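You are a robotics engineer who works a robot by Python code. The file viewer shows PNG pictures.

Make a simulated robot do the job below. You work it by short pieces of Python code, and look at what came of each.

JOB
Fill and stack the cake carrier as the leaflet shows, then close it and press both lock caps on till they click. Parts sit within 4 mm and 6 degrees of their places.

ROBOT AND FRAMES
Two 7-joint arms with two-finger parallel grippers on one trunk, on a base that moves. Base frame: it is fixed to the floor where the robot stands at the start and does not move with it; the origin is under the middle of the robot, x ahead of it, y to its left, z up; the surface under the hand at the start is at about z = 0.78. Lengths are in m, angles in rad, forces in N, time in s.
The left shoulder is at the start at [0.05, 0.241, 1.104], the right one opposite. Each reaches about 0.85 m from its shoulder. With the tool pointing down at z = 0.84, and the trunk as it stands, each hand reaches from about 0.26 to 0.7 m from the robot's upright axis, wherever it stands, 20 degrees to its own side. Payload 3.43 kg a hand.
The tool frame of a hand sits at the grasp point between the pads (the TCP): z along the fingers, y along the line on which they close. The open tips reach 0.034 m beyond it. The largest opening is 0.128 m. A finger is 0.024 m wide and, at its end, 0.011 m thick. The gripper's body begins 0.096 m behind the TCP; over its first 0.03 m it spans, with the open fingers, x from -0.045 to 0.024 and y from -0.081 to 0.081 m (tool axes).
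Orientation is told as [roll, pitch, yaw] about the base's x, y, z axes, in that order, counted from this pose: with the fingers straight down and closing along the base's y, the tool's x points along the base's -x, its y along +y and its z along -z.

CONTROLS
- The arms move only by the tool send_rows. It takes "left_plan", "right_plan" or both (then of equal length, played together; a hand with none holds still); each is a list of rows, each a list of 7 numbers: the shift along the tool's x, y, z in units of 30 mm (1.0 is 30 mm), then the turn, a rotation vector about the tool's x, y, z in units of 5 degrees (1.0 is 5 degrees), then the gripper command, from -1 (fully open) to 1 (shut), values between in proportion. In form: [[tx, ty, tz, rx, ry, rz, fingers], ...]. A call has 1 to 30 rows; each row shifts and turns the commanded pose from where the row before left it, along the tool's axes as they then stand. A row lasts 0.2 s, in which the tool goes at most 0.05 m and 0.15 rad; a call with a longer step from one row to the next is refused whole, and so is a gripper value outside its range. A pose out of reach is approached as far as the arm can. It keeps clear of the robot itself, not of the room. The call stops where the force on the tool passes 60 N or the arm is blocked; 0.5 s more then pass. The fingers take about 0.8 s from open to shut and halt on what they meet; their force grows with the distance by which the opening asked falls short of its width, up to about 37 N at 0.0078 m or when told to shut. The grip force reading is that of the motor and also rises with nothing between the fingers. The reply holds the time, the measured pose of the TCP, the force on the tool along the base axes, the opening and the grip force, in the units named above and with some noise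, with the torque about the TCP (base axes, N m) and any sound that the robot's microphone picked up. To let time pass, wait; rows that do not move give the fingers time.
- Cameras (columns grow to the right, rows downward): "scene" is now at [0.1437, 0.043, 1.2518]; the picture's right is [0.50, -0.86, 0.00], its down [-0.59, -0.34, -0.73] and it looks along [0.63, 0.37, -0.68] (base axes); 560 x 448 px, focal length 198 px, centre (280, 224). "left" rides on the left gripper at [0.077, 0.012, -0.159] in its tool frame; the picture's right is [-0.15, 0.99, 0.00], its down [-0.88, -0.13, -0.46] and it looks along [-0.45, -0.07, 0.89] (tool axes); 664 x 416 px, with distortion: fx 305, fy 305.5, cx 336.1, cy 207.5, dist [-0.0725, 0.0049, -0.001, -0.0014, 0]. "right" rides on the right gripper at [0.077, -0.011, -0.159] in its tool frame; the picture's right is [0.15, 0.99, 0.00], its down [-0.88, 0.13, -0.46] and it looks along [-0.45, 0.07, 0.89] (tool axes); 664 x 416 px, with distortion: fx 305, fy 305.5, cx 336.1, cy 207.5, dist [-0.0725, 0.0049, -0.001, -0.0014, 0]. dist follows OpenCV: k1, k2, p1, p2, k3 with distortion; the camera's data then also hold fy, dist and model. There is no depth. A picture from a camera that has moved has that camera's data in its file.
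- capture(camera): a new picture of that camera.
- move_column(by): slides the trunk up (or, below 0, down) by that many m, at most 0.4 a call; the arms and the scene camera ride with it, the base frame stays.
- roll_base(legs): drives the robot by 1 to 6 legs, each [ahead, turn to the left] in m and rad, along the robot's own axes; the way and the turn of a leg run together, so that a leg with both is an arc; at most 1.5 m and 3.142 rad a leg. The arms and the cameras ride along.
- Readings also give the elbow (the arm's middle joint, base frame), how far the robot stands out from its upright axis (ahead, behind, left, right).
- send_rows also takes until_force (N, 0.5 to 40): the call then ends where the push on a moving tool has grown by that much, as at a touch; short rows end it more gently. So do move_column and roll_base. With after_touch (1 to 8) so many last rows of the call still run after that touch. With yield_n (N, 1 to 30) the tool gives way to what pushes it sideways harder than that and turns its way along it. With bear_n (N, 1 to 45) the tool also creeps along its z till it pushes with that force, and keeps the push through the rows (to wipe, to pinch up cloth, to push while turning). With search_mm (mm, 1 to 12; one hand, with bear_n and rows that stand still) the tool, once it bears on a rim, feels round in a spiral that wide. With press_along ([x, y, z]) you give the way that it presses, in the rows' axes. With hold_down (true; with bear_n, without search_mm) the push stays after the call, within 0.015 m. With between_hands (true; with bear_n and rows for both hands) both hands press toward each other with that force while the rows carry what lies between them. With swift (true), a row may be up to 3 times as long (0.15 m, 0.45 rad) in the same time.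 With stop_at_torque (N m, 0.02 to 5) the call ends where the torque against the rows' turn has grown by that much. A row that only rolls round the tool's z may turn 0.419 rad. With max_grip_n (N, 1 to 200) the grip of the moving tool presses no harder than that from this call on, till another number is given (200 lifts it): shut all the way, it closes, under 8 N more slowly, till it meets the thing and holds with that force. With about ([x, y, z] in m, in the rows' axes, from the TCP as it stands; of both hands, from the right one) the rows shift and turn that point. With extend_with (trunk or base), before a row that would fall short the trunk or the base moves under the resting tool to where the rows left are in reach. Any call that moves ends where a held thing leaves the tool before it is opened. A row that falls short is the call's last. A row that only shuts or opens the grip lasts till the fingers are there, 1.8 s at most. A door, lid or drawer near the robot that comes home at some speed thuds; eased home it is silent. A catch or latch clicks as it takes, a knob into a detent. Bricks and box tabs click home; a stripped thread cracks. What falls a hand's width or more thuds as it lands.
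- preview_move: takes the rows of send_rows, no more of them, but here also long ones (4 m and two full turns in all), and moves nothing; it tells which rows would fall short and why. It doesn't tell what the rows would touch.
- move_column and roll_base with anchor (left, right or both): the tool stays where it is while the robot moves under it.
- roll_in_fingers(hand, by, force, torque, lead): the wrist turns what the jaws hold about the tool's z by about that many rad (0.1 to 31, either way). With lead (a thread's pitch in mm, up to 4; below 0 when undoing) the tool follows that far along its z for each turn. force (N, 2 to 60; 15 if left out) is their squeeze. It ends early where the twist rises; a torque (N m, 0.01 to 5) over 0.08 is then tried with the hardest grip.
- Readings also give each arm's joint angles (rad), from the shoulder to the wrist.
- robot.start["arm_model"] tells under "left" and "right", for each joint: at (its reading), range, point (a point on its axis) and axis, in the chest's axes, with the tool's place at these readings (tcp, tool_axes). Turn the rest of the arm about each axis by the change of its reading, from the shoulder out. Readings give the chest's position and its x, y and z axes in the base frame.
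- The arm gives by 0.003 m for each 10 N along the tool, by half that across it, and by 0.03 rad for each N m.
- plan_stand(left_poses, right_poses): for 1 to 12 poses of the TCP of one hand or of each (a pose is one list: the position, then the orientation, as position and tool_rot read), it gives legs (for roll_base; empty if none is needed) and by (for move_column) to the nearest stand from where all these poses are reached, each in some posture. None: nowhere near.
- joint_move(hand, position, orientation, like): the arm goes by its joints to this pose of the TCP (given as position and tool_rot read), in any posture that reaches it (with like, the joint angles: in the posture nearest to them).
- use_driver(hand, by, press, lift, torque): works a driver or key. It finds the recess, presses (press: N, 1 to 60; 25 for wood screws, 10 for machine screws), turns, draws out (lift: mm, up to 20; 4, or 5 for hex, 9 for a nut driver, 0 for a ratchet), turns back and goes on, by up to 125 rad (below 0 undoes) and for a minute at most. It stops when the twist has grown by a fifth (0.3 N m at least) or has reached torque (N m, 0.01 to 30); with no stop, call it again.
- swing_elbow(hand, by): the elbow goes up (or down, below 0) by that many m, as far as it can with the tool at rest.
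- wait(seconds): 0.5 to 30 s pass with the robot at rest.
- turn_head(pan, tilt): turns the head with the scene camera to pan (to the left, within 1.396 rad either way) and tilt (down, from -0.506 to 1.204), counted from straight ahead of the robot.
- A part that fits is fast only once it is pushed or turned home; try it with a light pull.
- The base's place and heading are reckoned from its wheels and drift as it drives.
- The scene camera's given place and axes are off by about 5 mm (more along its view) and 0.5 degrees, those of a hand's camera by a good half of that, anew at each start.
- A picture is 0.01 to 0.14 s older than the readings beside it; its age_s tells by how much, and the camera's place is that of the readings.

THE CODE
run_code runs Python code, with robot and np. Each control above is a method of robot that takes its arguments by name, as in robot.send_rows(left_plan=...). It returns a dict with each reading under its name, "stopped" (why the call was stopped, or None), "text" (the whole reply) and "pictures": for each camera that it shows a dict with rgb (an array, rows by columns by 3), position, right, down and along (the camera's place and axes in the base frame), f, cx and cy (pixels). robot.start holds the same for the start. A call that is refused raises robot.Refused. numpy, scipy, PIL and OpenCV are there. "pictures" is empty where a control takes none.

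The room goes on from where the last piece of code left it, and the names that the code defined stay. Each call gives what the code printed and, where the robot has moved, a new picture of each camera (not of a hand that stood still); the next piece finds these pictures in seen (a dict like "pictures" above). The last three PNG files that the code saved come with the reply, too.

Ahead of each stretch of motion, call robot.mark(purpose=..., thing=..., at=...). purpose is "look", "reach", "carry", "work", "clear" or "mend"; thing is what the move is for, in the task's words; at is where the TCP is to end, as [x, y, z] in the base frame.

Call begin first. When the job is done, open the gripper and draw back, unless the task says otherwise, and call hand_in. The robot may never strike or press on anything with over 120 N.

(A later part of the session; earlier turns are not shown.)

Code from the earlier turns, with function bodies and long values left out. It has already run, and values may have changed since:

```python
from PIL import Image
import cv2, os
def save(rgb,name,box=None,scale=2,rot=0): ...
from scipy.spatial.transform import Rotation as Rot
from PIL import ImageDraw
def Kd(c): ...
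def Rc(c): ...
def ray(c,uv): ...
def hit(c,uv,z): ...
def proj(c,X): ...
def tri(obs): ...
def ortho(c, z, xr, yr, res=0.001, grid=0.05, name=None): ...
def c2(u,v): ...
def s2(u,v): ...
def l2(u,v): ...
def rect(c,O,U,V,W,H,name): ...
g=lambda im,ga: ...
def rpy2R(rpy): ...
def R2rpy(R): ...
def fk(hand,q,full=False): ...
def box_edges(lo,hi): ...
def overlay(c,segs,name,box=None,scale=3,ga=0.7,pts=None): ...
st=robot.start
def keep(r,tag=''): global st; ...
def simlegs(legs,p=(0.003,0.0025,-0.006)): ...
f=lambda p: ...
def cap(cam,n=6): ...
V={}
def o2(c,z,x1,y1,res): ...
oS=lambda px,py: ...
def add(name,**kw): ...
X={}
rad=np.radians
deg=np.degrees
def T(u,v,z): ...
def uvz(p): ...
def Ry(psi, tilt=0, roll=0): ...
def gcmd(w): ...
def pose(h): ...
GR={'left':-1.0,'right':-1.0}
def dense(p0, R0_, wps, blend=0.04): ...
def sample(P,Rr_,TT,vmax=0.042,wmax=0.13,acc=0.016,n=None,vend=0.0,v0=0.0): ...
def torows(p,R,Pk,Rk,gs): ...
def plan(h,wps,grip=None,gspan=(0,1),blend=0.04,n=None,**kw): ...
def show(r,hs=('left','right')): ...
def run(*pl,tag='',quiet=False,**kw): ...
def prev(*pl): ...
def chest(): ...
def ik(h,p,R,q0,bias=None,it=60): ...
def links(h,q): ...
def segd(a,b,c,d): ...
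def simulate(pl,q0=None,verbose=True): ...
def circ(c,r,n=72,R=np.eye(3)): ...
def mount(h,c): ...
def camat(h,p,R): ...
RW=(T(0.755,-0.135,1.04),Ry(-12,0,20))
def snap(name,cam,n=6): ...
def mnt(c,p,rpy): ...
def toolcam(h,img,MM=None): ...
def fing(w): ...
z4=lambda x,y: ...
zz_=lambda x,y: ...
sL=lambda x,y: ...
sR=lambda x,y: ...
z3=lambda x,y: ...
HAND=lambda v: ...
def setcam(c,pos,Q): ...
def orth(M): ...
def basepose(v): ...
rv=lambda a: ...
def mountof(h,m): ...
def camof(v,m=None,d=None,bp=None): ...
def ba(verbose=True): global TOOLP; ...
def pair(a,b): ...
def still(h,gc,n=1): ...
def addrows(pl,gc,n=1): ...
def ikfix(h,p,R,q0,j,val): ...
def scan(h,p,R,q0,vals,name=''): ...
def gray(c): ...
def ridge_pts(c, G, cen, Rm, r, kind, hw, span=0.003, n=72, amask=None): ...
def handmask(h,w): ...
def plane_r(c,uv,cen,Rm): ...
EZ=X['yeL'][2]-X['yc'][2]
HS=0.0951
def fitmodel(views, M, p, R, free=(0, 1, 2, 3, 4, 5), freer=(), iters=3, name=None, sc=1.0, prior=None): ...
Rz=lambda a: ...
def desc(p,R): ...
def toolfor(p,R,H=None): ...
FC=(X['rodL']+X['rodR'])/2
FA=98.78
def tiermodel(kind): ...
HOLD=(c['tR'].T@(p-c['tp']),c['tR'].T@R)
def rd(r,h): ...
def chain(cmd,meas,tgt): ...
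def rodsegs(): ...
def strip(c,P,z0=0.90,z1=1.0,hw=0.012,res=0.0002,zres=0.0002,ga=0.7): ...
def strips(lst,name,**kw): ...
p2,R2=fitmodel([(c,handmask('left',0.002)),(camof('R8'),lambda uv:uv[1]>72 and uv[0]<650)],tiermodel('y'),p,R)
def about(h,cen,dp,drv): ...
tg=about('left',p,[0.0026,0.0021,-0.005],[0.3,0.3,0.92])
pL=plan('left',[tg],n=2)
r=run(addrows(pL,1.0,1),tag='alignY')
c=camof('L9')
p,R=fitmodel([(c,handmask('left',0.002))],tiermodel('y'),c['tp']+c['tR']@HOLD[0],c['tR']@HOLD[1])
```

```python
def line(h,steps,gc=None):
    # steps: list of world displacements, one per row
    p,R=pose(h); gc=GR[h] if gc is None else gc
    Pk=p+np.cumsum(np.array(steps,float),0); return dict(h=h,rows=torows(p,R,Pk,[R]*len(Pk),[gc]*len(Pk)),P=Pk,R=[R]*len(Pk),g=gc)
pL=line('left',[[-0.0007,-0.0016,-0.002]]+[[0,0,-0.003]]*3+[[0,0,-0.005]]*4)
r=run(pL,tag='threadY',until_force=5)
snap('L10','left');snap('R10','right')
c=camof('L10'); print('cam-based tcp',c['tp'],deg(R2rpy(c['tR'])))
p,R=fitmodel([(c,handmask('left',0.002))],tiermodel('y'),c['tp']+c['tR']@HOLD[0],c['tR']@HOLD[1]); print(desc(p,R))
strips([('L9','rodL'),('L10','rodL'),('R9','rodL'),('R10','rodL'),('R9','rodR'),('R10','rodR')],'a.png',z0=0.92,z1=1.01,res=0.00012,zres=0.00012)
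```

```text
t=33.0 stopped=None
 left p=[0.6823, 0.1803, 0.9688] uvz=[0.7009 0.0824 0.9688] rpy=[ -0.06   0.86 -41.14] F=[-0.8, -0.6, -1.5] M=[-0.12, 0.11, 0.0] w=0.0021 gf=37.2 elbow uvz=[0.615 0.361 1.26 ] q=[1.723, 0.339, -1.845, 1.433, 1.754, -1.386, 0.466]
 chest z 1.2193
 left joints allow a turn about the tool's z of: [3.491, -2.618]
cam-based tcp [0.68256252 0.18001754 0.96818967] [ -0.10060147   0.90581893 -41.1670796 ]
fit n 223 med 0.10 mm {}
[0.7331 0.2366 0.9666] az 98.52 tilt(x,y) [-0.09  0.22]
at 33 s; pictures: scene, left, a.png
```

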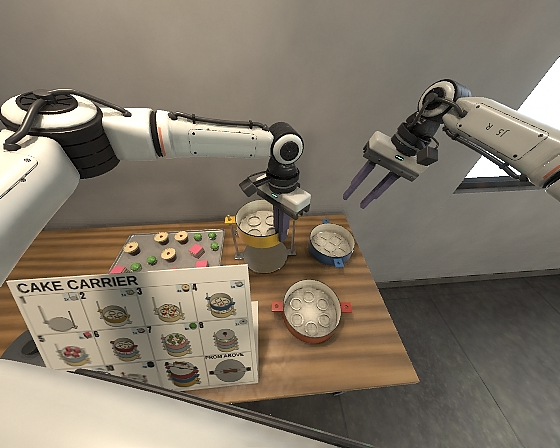

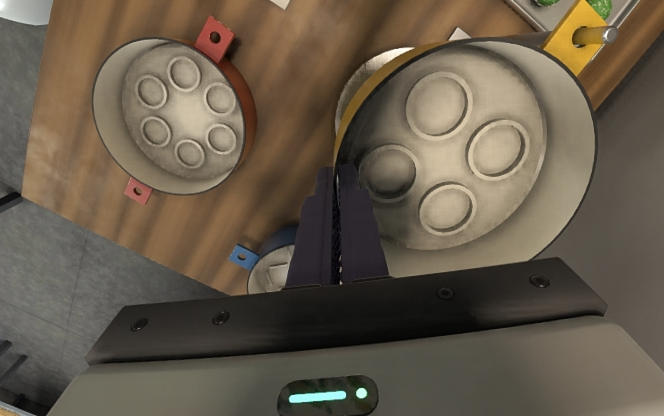

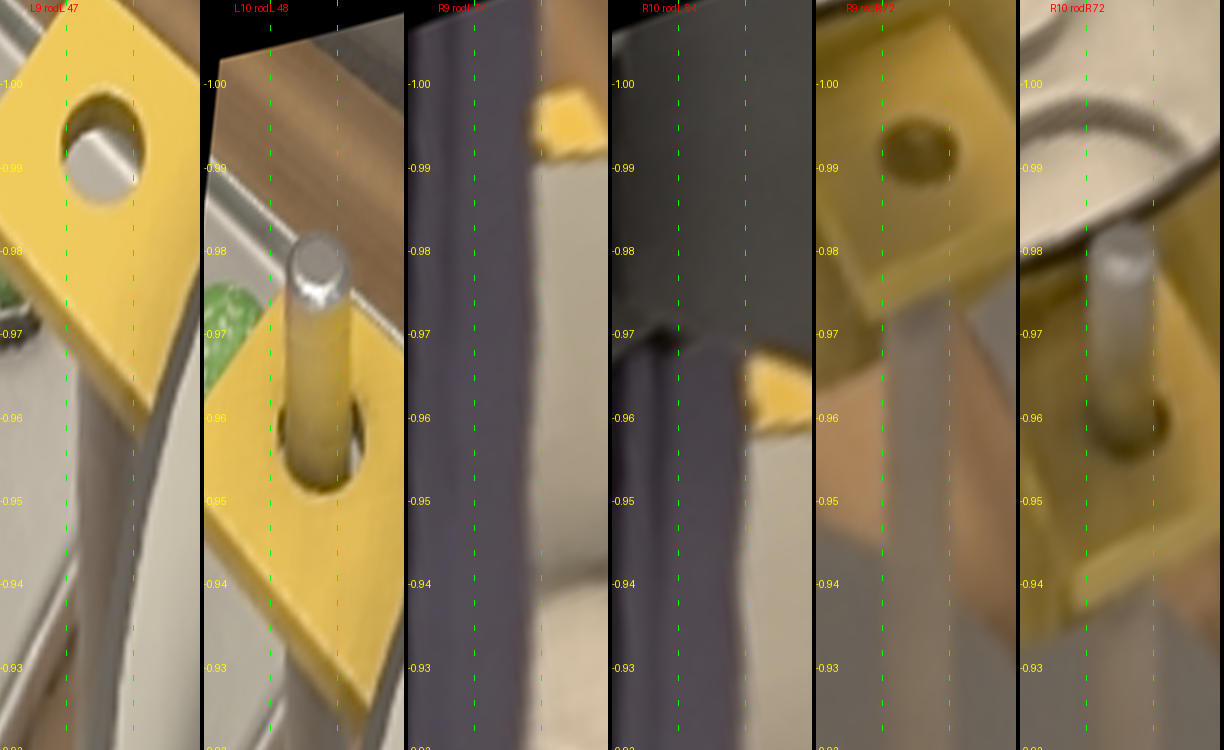

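```python
pL=line('left',[[-0.0003,0.0005,-0.005]]+[[0,0,-0.005]]*24+[[0,0,-0.003]]*5)
simulate(pL)
r=run(pL,tag='seatY',until_force=5)
snap('L11','left');snap('R11','right')
c=camof('L11'); print('cam-based tcp',c['tp'],deg(R2rpy(c['tR'])))
p,R=fitmodel([(c,handmask('left',0.002))],tiermodel('y'),c['tp']+c['tR']@HOLD[0],c['tR']@HOLD[1]); print(desc(p,R))
save(g(V['R11']['rgb'],0.8),'a.png',(340,0,664,200),4)
```

```text
left sim q [ 1.48  0.27 -1.96  1.3   1.61 -1.17  0.45] elbow [0.614 0.341 1.186] min axis-leaflet 0.133 err 0.0000
t=39.3 stopped=stopped in row 29 (left hand): the force on the tool changed by as much as was asked; the commanded pose now lies on the row's line, as far along as the tool got
 left p=[0.6821, 0.1799, 0.8386] uvz=[0.7006 0.082  0.8386] rpy=[  0.23   0.4  -41.08] F=[-0.9, 2.3, 0.0] M=[-0.18, -0.08, 0.02] w=0.0021 gf=37.3 elbow uvz=[0.615 0.344 1.191] q=[1.499, 0.278, -1.951, 1.319, 1.606, -1.176, 0.461]
 chest z 1.2206
 left joints allow a turn about the tool's z of: [3.316, -2.618]
 stopped in row 29 (left hand): the force on the tool changed by as much as was asked; the commanded pose now lies on the row's line, as far along as the tool got
cam-based tcp [0.68237728 0.17987858 0.83863732] [  0.17892373   0.50369624 -41.08675288]
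fit n 225 med 0.13 mm {}
[0.7327 0.2363 0.8378] az 98.73 tilt(x,y) [-0.63  0.03]
at 39 s; pictures: scene, left, a.png
```

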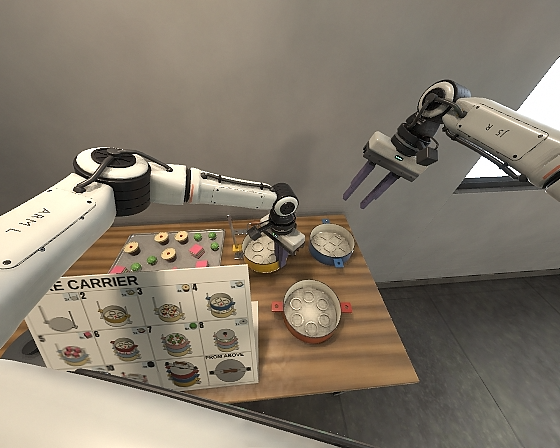

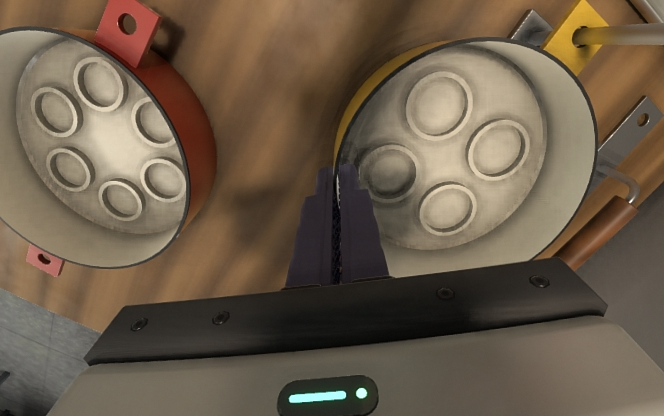

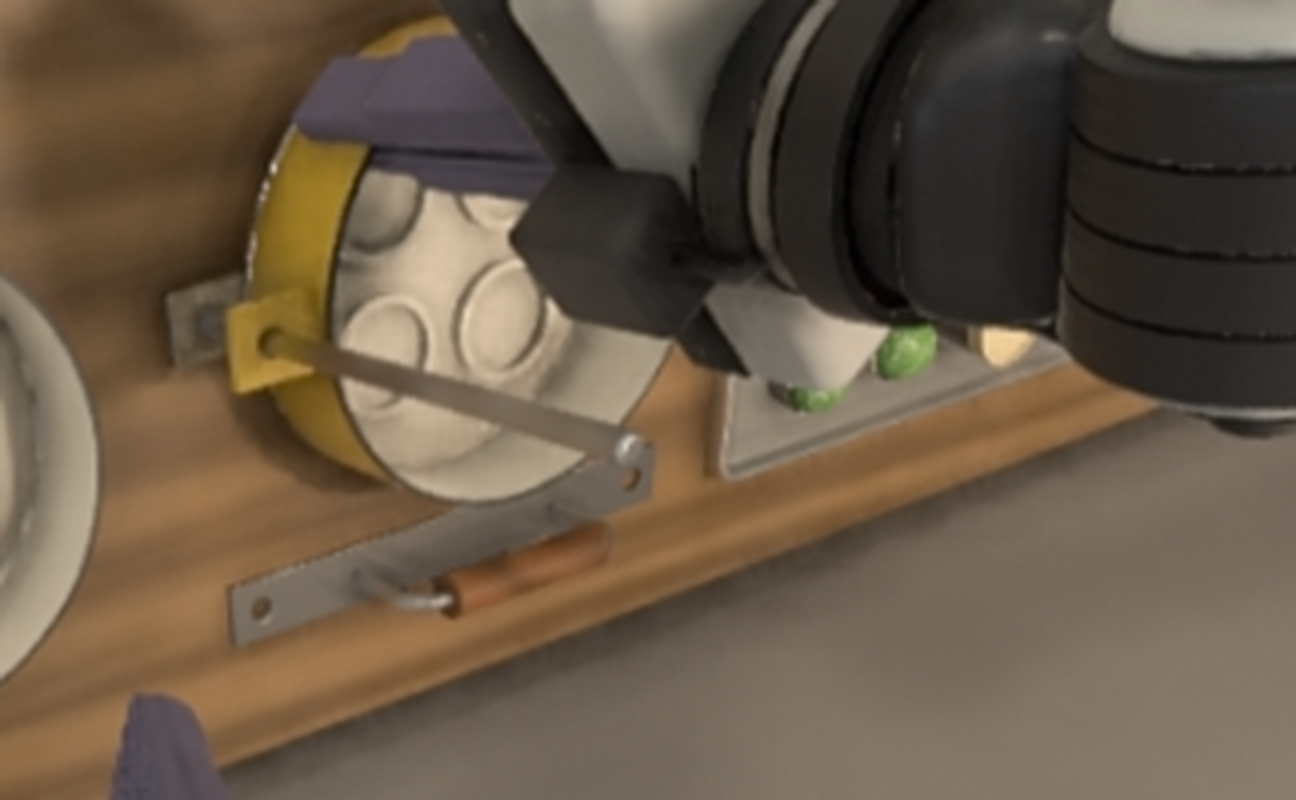

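```python
M=[(np.zeros(3),0.078,'edge',0.0006,0.003,90,'disc')]
def far(c): 
    cen=proj(c,np.r_[FC[:2],0.785])[0]; return lambda uv: True
for vs in (('R3','R4'),('R3','R4','L3')):
    pd,_=fitmodel([(camof(v),handmask(HAND(v),V[v].get('w',0.128))) for v in vs],M,np.r_[FC[:2],0.785],np.eye(3),free=(0,1,2),freer=('disc',)); print(vs,pd.round(4),FC)
overlay(camof('R4'),[],'a.png',(370,0,520,130),8,0.8,pts=circ(pd,0.078))
overlay(camof('R11'),[],'b.png',(370,0,520,130),8,0.8,pts=circ(pd,0.078))
snap('S11','scene')
save(g(V['S11']['rgb'],0.8),'c.png',(220,200,320,290),10)
```

```text
fit n 106 med 0.16 mm {'disc': np.float64(-0.37)}
('R3', 'R4') [0.732  0.2383 0.7832] [0.73243066 0.23863986 0.97799402]
fit n 135 med 0.21 mm {'disc': np.float64(-0.36)}
('R3', 'R4', 'L3') [0.7319 0.2381 0.7837] [0.73243066 0.23863986 0.97799402]
at 39 s; pictures: a.png, b.png, c.png
```

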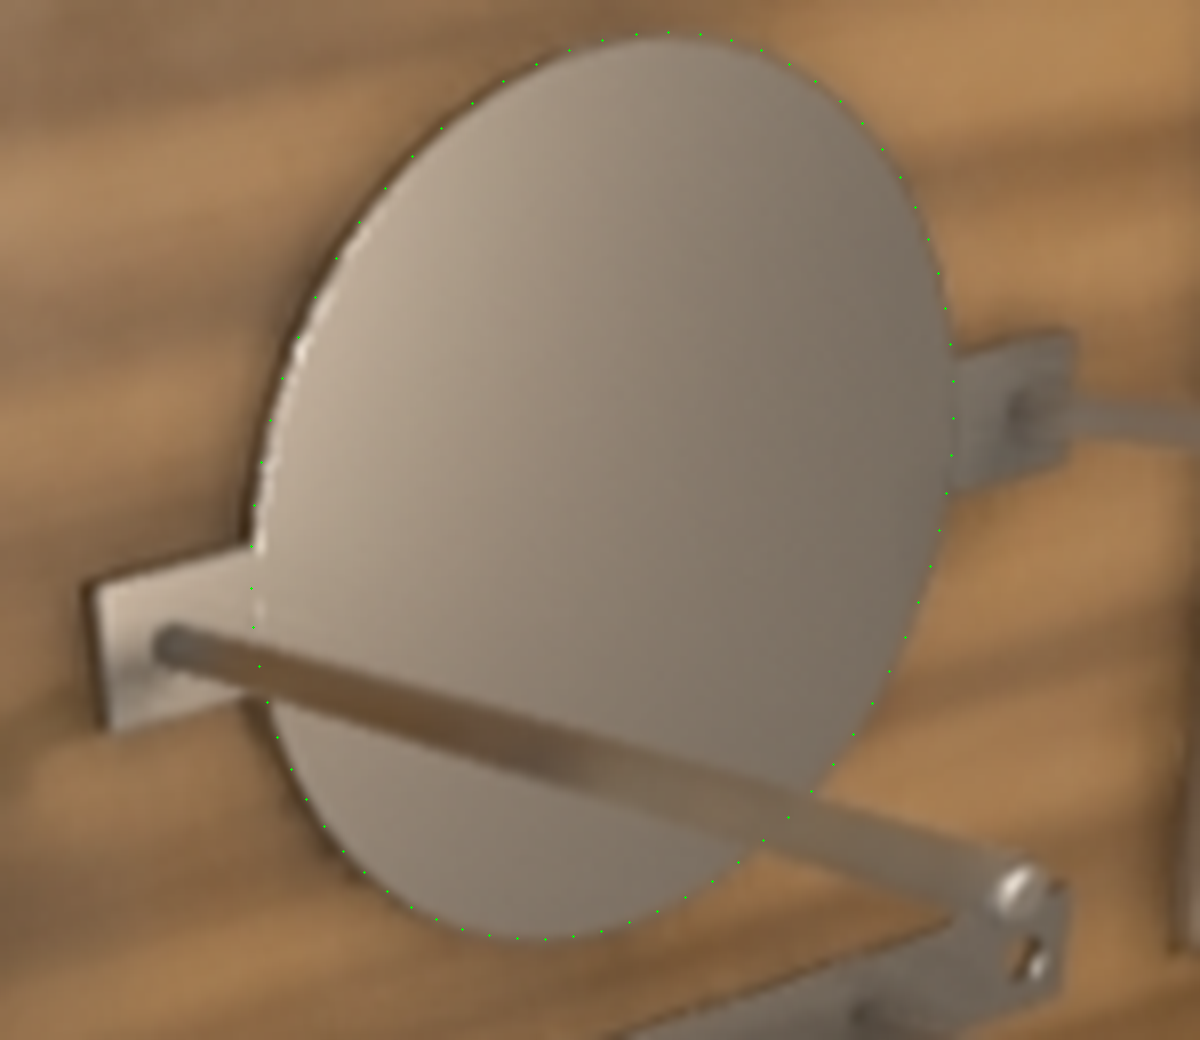

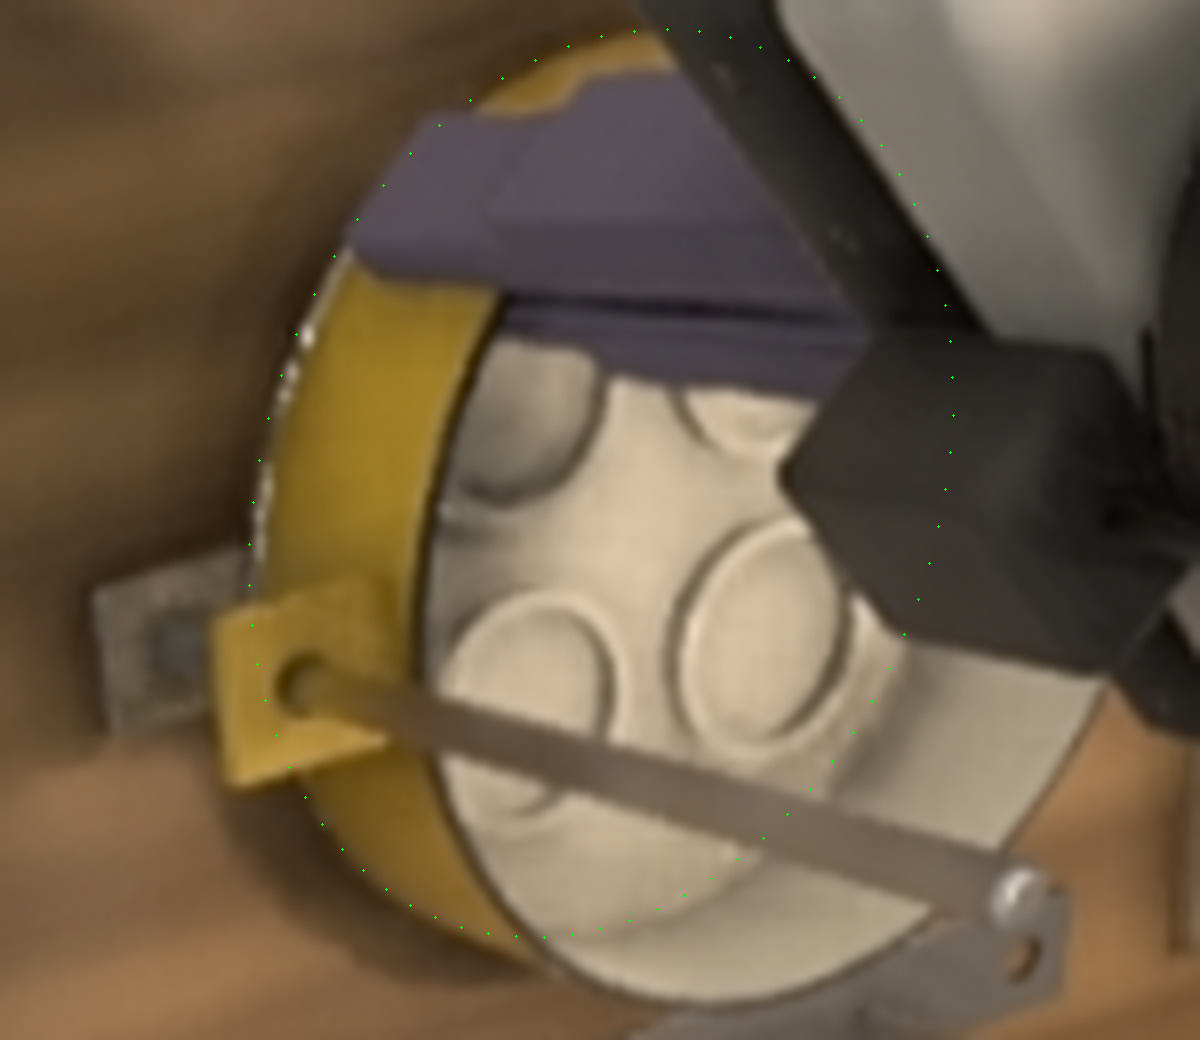

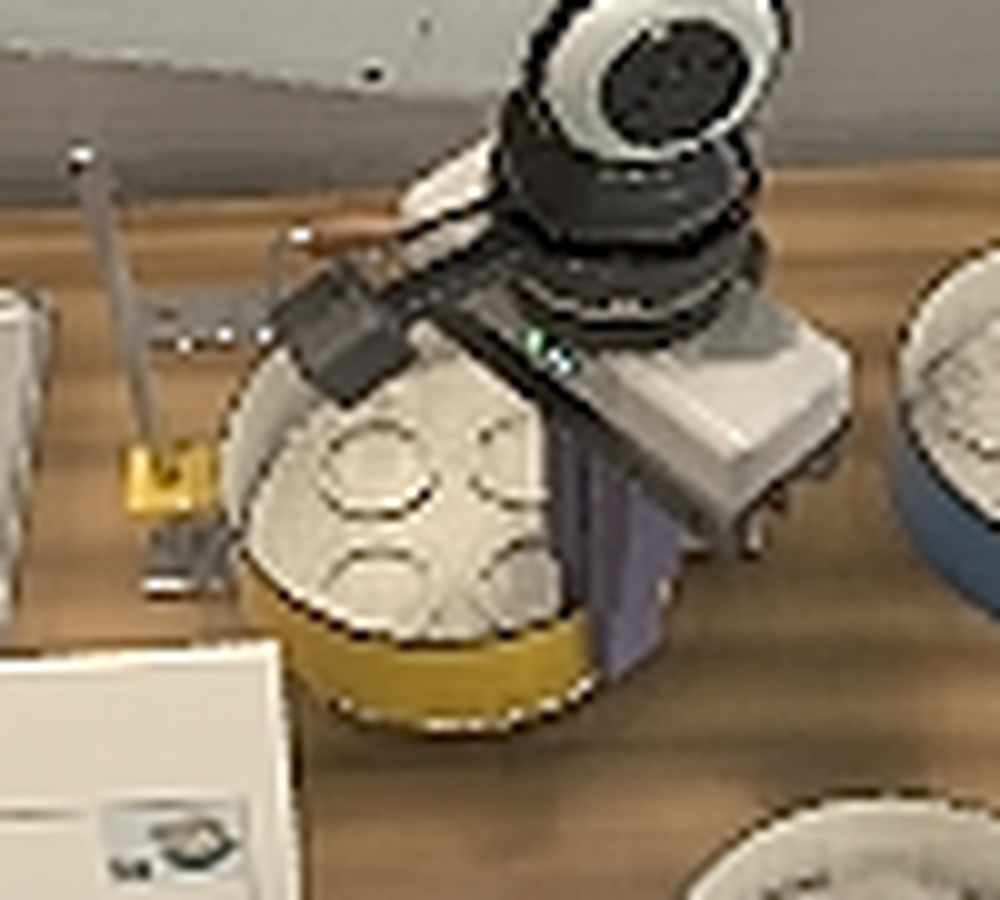

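```python
def side(c,P,z0=0.77,z1=0.83,hw=0.03,res=0.0002,ga=0.7):
    im,a=strip(c,P,z0=z0,z1=z1,hw=hw,res=res,zres=res,ga=ga); return im
M=[(np.zeros(3),0.0205,'edge',0.0006,0.003,48,'top')]
for k in ('ch1','ch2','ch3','ch4'):
    pc,_=fitmodel([(camof(v),handmask(HAND(v),V[v].get('w',0.128))) for v in ('L3','R3')],M,X[k]-[0,0,0.002],np.eye(3),free=(0,1,2),freer=('top',)); print(k,pc.round(4),X[k].round(4))
pts=np.vstack([circ(np.r_[X[k][:2],z],r_,36) for k in ('ch3','ch4') for z,r_ in ((0.811,0.021),(0.803,0.021),(0.779,0.0165))]+[circ(np.r_[X[k][:2],z],r_,24) for k in ('g4','g5','g6') for z,r_ in ((0.779,0.011),(0.795,0.014))])
overlay(camof('R4'),[],'a.png',(520,0,630,115),10,0.7,pts=pts)
overlay(camof('L4'),[],'b.png',(180,180,400,320),6,0.6)
```

```text
fit n 70 med 0.24 mm {'top': np.float64(2.12)}
ch1 [0.7049 0.7033 0.8133] [0.7047 0.7024 0.813 ]
fit n 86 med 0.28 mm {'top': np.float64(1.63)}
ch2 [0.7577 0.6212 0.8134] [0.7578 0.6213 0.813 ]
fit n 83 med 0.25 mm {'top': np.float64(1.55)}
ch3 [0.7672 0.5505 0.813 ] [0.7669 0.5506 0.813 ]
fit n 84 med 0.17 mm {'top': np.float64(1.49)}
ch4 [0.688  0.5611 0.8127] [0.6877 0.5608 0.813 ]
at 39 s; pictures: a.png, b.png
```

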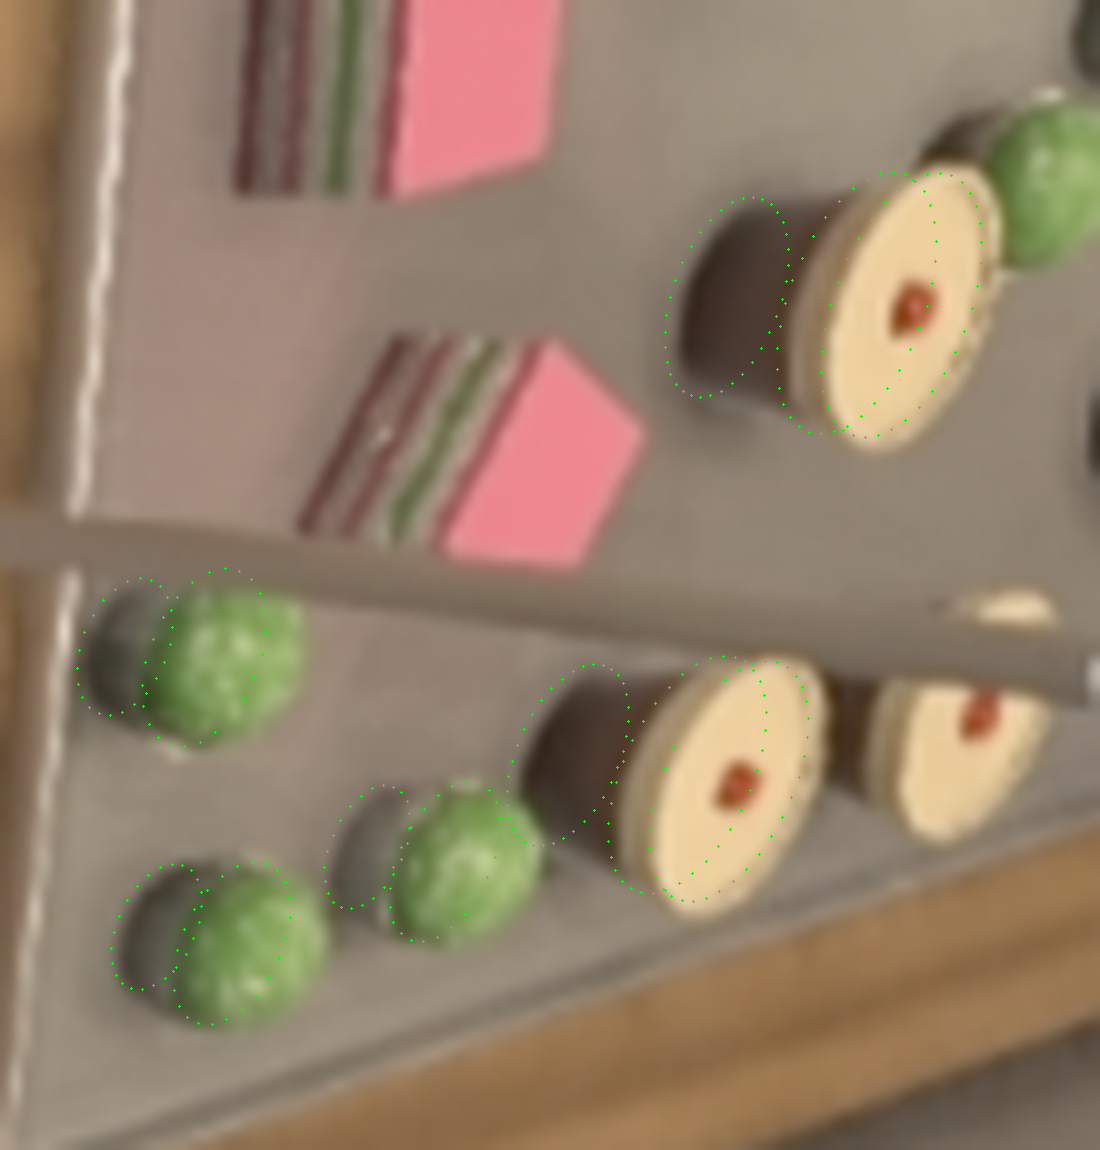

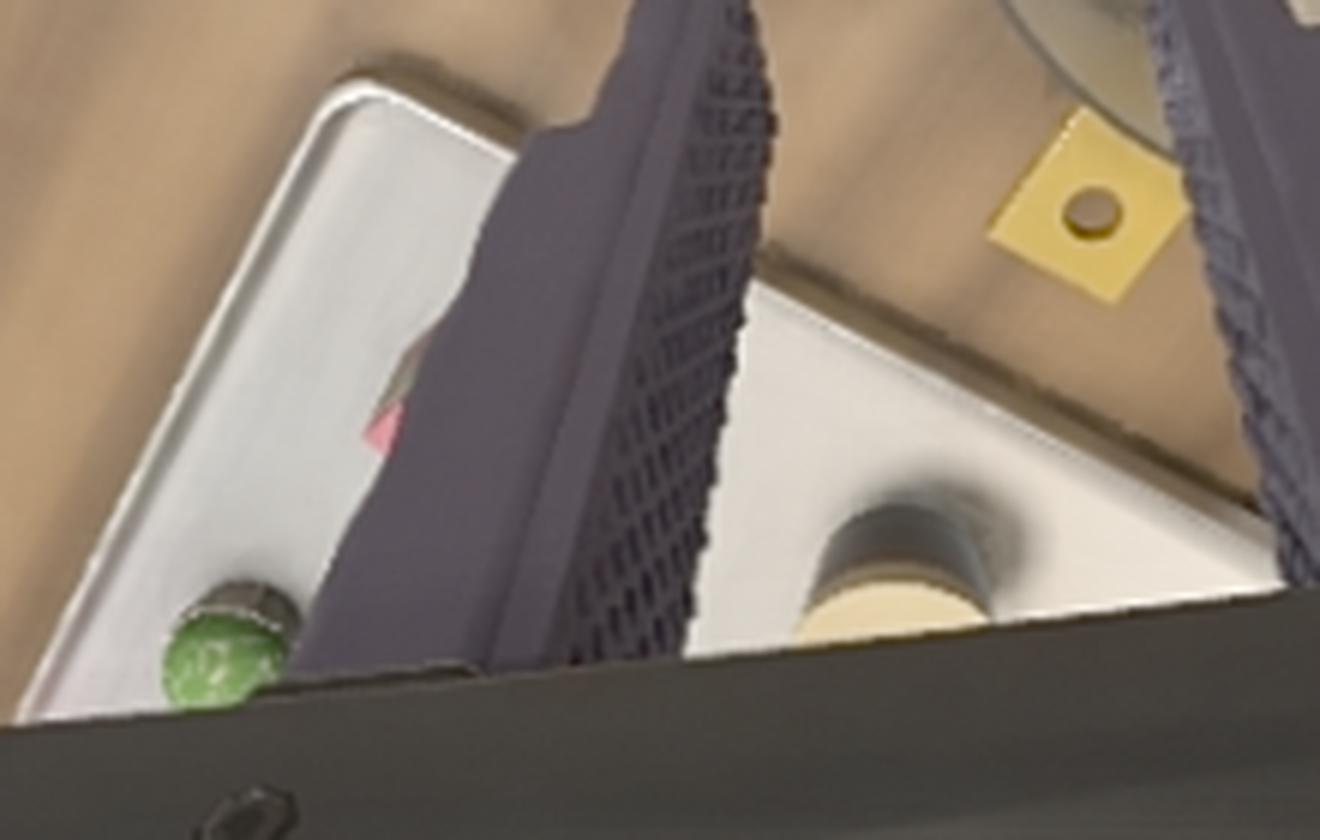

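```python
def TR(psi,tilt=0,roll=0): return Ry(psi+8.1,tilt,roll)
def cyl(c,r,z0,z1,n=48,dz=0.004,top=False):
    o=[circ([c[0],c[1],z],r,n) for z in np.linspace(z0,z1,max(2,int((z1-z0)/dz)+1))]
    if top: o+=[circ([c[0],c[1],z1],rr,n//2) for rr in np.arange(0.002,r,0.005)]
    return np.vstack(o)
def cube(c,az,s,z0,z1):
    t=np.linspace(-s/2,s/2,9); P_=np.array([[a,b,z] for a in t for b in t for z in np.linspace(z0,z1,8) if max(abs(a),abs(b))>s/2-1e-6 or z==z1])
    return P_@Rz(az).T+np.r_[c[:2],0]
ENV={}
ENV['rodL']=cyl(X['rodL'],0.004,0.783,0.98,8); ENV['rodR']=cyl(X['rodR'],0.004,0.783,0.98,8)
ENV['leaflet']=np.array([T(0.402+0.153*s,v,0.778+0.266*s) for s in np.linspace(0,1,32) for v in np.linspace(0.157,0.582,44)]+[T(0.585-0.09*s,v,0.78+0.16*s) for s in np.linspace(0,1,15) for v in (0.24,0.495)])
ENV['wall']=np.array([T(0.945,v,z) for v in np.arange(-0.3,0.9,0.015) for z in np.arange(0.78,1.3,0.015)])
ENV['stack']=np.vstack([cyl(FC,r_,0.785,0.837,120) for r_ in (0.0759,0.078)])
for i in (1,2,3,4): ENV['ch%d'%i]=cyl(X['ch%d'%i],0.0217,0.8,0.8127,top=True)
for i in range(1,7): ENV['g%d'%i]=cyl(X['g%d'%i],0.0145,0.79,0.81,24,top=True)
PAZ={'p1':-2.,'p2':-32.,'p3':9.,'p4':-23.}
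for k,a in PAZ.items(): ENV[k]=cube(X[k],a,0.033,0.785,0.811)
ENV['bar']=np.array([X['barR']+(X['barL']-X['barR'])*s+[0,0,0.04] for s in np.linspace(0.25,0.75,20)])
ENV['blue']=np.vstack([cyl((X['blN']+X['blF'])/2,r_,0.785,0.83,120) for r_ in (0.0759,0.078)])
ENV['red']=np.vstack([cyl((X['reL']+X['reR'])/2,r_,0.785,0.83,120) for r_ in (0.0759,0.078)])
def boxes(h,w):
    sg=1 if h=='left' else -1; B={}
    for s in (1,-1):
        y=sorted([s*w/2,s*(w/2+0.011)]); B['tip%+d'%s]=((-0.012,y[0],0.004),(0.012,y[1],0.034))
        y=sorted([s*w/2,s*(w/2+0.017)]); B['fin%+d'%s]=((-0.013,y[0],-0.096),(0.013,y[1],0.004))
    B['body']=((-0.024,-0.081,-0.14),(0.024,0.081,-0.096)); B['bulge']=((-0.045,-0.02,-0.15),(0,0.02,-0.096))
    B['neck']=((-0.033,-0.033,-0.2),(0.033,0.033,-0.14)); B['wrist']=((-0.045,-0.045,-0.28),(0.045,0.045,-0.19))
    B['cam']=((0.03,0.012*sg-0.02,-0.2),(0.107,0.012*sg+0.02,-0.148))
    return B
def clear1(h,p,R,w,skip=(),held=None):
    B=boxes(h,w); o={}
    for k,pts in ENV.items():
        if k in skip: continue
        q=(pts-p)@R; q=q[np.linalg.norm(q-[0,0,-0.1],axis=1)<0.3]
        if not len(q): continue
        for b,(lo,hi) in B.items():
            d=np.maximum(np.array(lo)-q,q-np.array(hi)); dd=np.linalg.norm(np.maximum(d,0),axis=1)+np.minimum(d.max(1),0)
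            m=dd.min()
            if m<o.get(k,(9,))[0]: o[k]=(m,b)
        if held is not None:  # (centre offset in tool, radius, below, above): upright cylinder
            cw=p+R@held[0]; e=pts-cw; d=np.c_[np.linalg.norm(e[:,:2],axis=1)-held[1],np.maximum(-held[2]-e[:,2],e[:,2]-held[3])]
            m=(np.linalg.norm(np.maximum(d,0),axis=1)+np.minimum(d.max(1),0)).min()
            if m<o.get(k,(9,))[0]: o[k]=(m,'held')
    return o
def check(pl,skip=(),held=None,w=None,lim=0.03):
    h=pl['h']; o={}; p0,R0_=pose(h); Ps=[p0]+list(pl['P']); Rs=[R0_]+list(pl['R'])
    for i in range(1,len(Ps)):
        ww=w if w is not None else (1-pl['rows'][i-1][6])*0.064
        for f in (0.5,1.0):
            p=Ps[i-1]+(Ps[i]-Ps[i-1])*f; R=Rs[i-1]@rv(Rot.from_matrix(Rs[i-1].T@Rs[i]).as_rotvec()*f)
            for k,(m,b) in clear1(h,p,R,ww,skip,held).items():
                if m<o.get(k,(9,))[0]: o[k]=(m,b,i)
    print('clear:',', '.join('%s %.4f %s@%d'%(k,*v) for k,v in sorted(o.items(),key=lambda x:x[1][0]) if v[0]<lim),'| rows',len(pl['rows']))
    return o
# commanded-pose tracker
CMD={'left':(np.array([0.6811,0.1808,0.8386]),rpy2R(rad([0.12,0.70,-41.0]))),'right':RW}
def plan(h,wps,grip=None,gspan=(0,1),blend=0.04,n=None,**kw):
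    p,R=CMD[h]; D=dense(p,R,wps,blend); Pk,Rk,tk=sample(*D,n=n,**kw)
    g0=GR[h]; g1=g0 if grip is None else grip
    gs=g0+(g1-g0)*np.clip((tk-gspan[0])/(gspan[1]-gspan[0]),0,1)
    return dict(h=h,rows=torows(p,R,Pk,Rk,gs),P=Pk,R=Rk,g=g1,gs=gs)
def line(h,steps,gc=None):
    p,R=CMD[h]; gc=GR[h] if gc is None else gc
    Pk=p+np.cumsum(np.array(steps,float),0); return dict(h=h,rows=torows(p,R,Pk,[R]*len(Pk),[gc]*len(Pk)),P=Pk,R=[R]*len(Pk),g=gc)
def pre(pl,gc,n=1):
    p,R=CMD[pl['h']]; pl=dict(pl); pl['rows']=[[0,0,0,0,0,0,float(gc)]]*n+pl['rows']; pl['P']=[p]*n+list(pl['P']); pl['R']=[R]*n+list(pl['R']); return pl
def run(*pl,tag='',quiet=False,alpha=0.25,**kw):
    n=max(len(p['rows']) for p in pl); a={}
    for p in pl: a[p['h']+'_plan']=p['rows']+[[0,0,0,0,0,0,p['rows'][-1][6]]]*(n-len(p['rows']))
    r=keep(robot.send_rows(**a,**kw),tag)
    for p in pl:
        h=p['h']; GR[h]=p['g']; pm,Rm=pose(h); pc,Rc_=np.array(p['P'][-1]),p['R'][-1]
        if r['stopped']:
            Ps=np.vstack([CMD[h][0][None],np.array(p['P'])]); Rs=[CMD[h][1]]+list(p['R']); best=(9,)
            for i in range(len(Ps)-1):
                d=Ps[i+1]-Ps[i]; s=np.clip((pm-Ps[i])@d/max(d@d,1e-12),0,1); e=np.linalg.norm(Ps[i]+s*d-pm)
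                if e<best[0]: best=(e,Ps[i]+s*d,Rs[i+1])
            pc,Rc_=best[1:]
        e=pm-pc; er=Rot.from_matrix(Rm@Rc_.T).as_rotvec()
        if not quiet: print(h,'meas-cmd mm',(e*1000).round(1),'deg',deg(er).round(2))
        CMD[h]=(pc+alpha*e,rv(alpha*er)@Rc_)
    if not quiet: show(r,[p['h'] for p in pl])
    return r
def tipat(c,R,ztip):   # TCP so that the middle of the last 18 mm of the fingers is over c, tips at ztip
    return np.r_[c[:2],ztip+0.011]-R[:,2]*0.023
Rg=TR(-60); gp=tipat(X['ch3'],Rg,0.795); print(gp)
GR['left']=gcmd(0.026)
p0,Rn=CMD['left']
pL=plan('left',[(np.r_[p0[:2],0.935],Rn),(T(0.835,0.19,0.94),TR(-54)),(np.r_[gp[:2],0.93],Rg),(gp+[0,0,0.04],Rg)],grip=gcmd(0.062),gspan=(1.2,3),blend=[0.04,0.06,0.05])
pL=pre(pL,gcmd(0.026)); check(pL); simulate(pL); prev(pL)
```

```text
[0.7668586  0.55058065 0.829     ]
clear: stack 0.0102 fin+1@1, rodR 0.0224 bulge@1, ch3 0.0242 tip+1@17, wall 0.0265 body@14 | rows 17
left sim q [ 1.51  0.89 -1.9   1.04  1.74 -1.23 -0.66] elbow [0.567 0.526 1.202] min axis-leaflet 0.137 err 0.0000
17 rows: every row is in reach
at 39 s; pictures: scene
```

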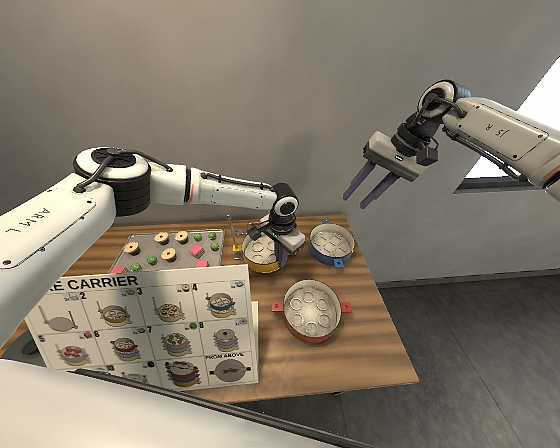

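```python
robot.mark(purpose='reach',thing='cupcake',at=[float(x) for x in gp])
r=run(pL,tag='hoverC1')
snap('L12','left');snap('R12','right')
c=camof('L12'); print('cam-based tcp',c['tp'],deg(R2rpy(c['tR'])))
pts=np.vstack([circ(np.r_[X[k][:2],z],r_,36) for k in ('ch1','ch2','ch3','ch4') for z,r_ in ((0.8127,0.0215),(0.779,0.015))])
overlay(c,[],'a.png',(150,0,520,290),4,0.8,pts=pts)
p,R=fitmodel([(camof('R12'),None)],tiermodel('y'),np.r_[FC[:2],0.8365],Rz(FA),free=(0,1,2,5),name='b.png'); print(desc(p,R))
```

```text
left meas-cmd mm [-0.9  0.2 -0.1] deg [-0.16  0.02  0.28]
t=43.5 stopped=None
 left p=[0.766, 0.5508, 0.8689] uvz=[0.836  0.4374 0.8689] rpy=[ -0.11  -0.11 -51.62] F=[1.0, -1.6, 0.1] M=[0.02, -0.01, 0.0] w=0.0618 gf=0.0 elbow uvz=[0.564 0.528 1.197] q=[1.504, 0.904, -1.876, 1.04, 1.724, -1.243, -0.654]
 chest z 1.2189
 left joints allow a turn about the tool's z of: [2.269, -3.665]
cam-based tcp [0.7663115  0.55153848 0.86919285] [ -0.08406942  -0.08541502 -51.61085765]
fit n 260 med 0.22 mm {}
[0.7331 0.2403 0.8353] az 99.01 tilt(x,y) [0. 0.]
at 44 s; pictures: scene, left, a.png, b.png
```

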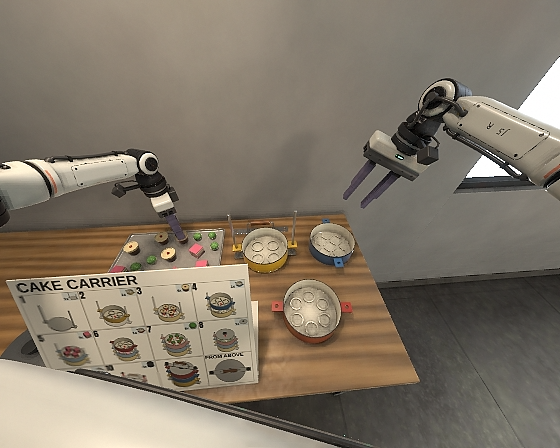

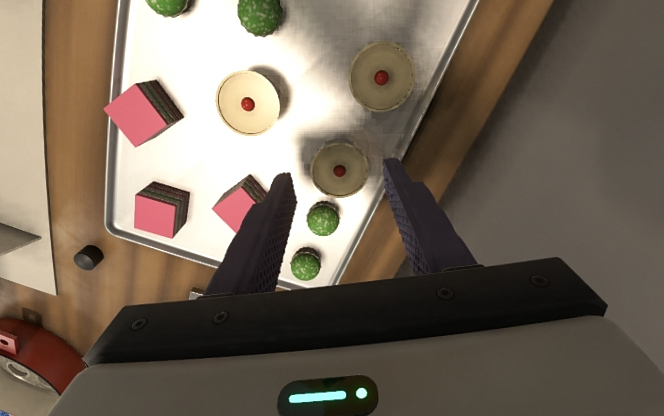

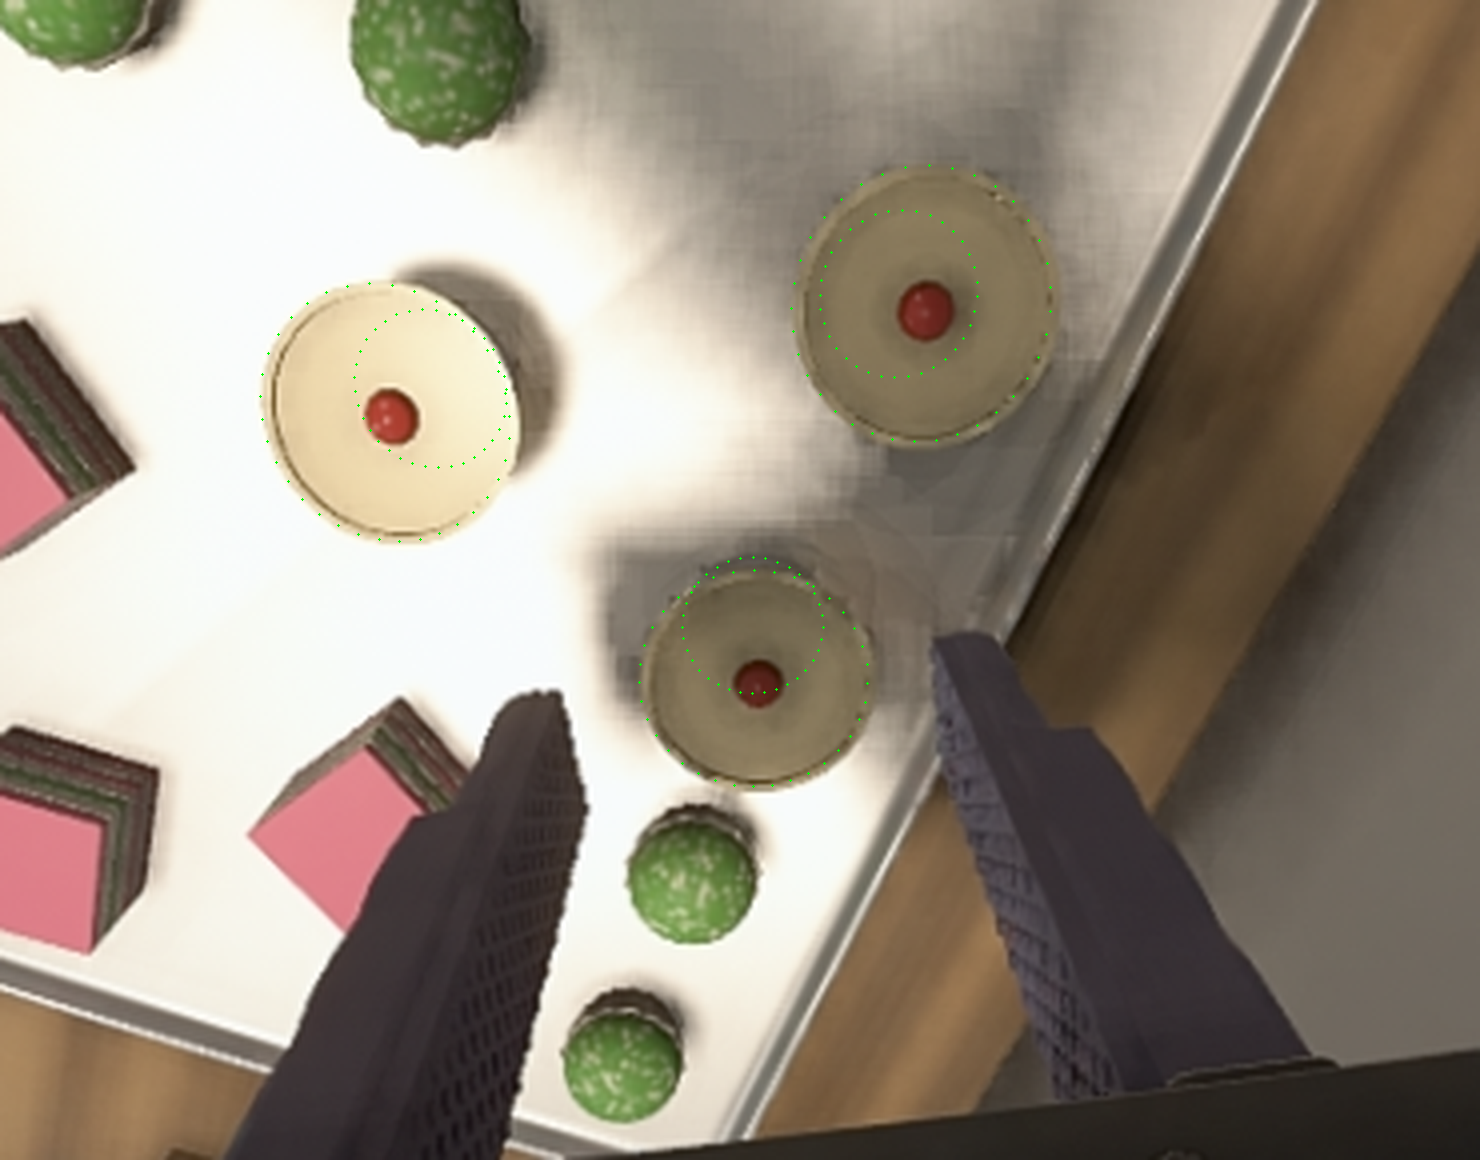

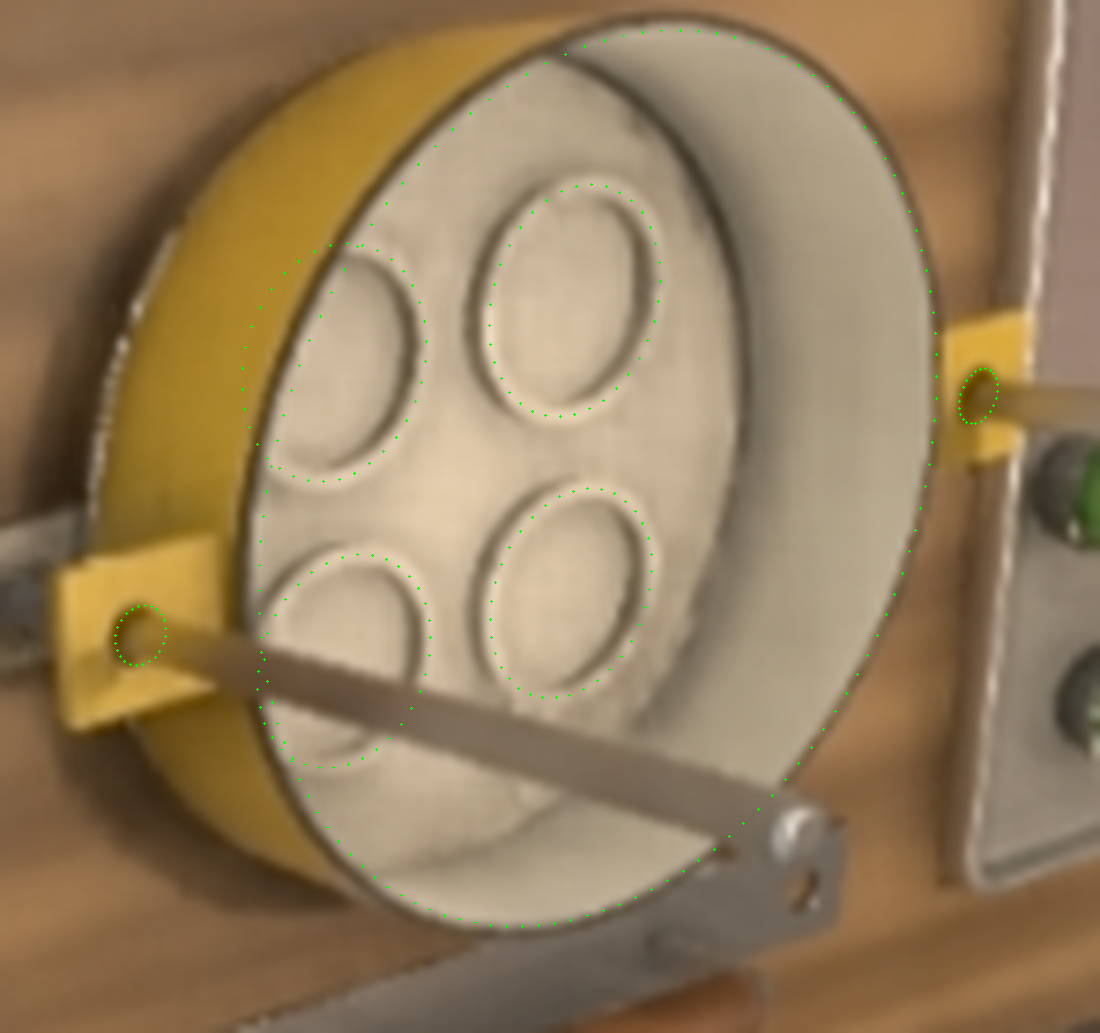

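```python
gp=gp+[0.0005,0.0003,0]
pL=plan('left',[(gp,Rg)],vmax=0.02,acc=0.012); check(pL)
r=run(addrows(pL,1.0,2),tag='graspC1',max_grip_n=5)
snap('L13','left')
c=camof('L13')
CUP=[(np.zeros(3),0.0215,'edge',0.0005,0.0025,60,'top'),(np.array([0,0,0.001]),0.0044,'in_dark',0.0005,0.002,24,'cherry')]
pc,_=fitmodel([(c,handmask('left',st['left_grip_width']))],CUP,np.r_[X['ch3'][:2],0.8127],np.eye(3),free=(0,1),freer=('top','cherry'),name='a.png'); print(pc,c['tp'],c['tR'].T@(pc-c['tp']))
```

```text
clear: ch3 0.0087 tip-1@4, g4 0.0238 tip-1@4, ch4 0.0255 tip-1@3, wall 0.0265 body@4, ch2 0.0275 tip+1@3, p4 0.0276 fin-1@4 | rows 4
left meas-cmd mm [0.3 0.2 2.6] deg [-0.16  0.02  0.05]
t=47.7 stopped=None
 left p=[0.7677, 0.5511, 0.8316] uvz=[0.8377 0.4374 0.8316] rpy=[ -0.11  -0.11 -51.85] F=[-1.2, 0.0, -0.3] M=[-0.01, 0.01, -0.04] w=0.0426 gf=4.3 elbow uvz=[0.57  0.516 1.181] q=[1.424, 0.855, -1.894, 0.956, 1.751, -1.162, -0.698]
 chest z 1.2223
 left_mean force: [0.13, -0.05, 0.1]
 right_mean force: [-0.23, 0.24, 0.04]
 left joints allow a turn about the tool's z of: [2.269, -3.665]
fit n 58 med 0.14 mm {'top': np.float64(-0.12), 'cherry': np.float64(0.28)}
[0.76827401 0.55091072 0.8127    ] [0.76781069 0.55156346 0.83096547] [-7.69107822e-04  3.29374825e-06  1.82668118e-02]
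at 48 s; pictures: scene, left, a.png
```

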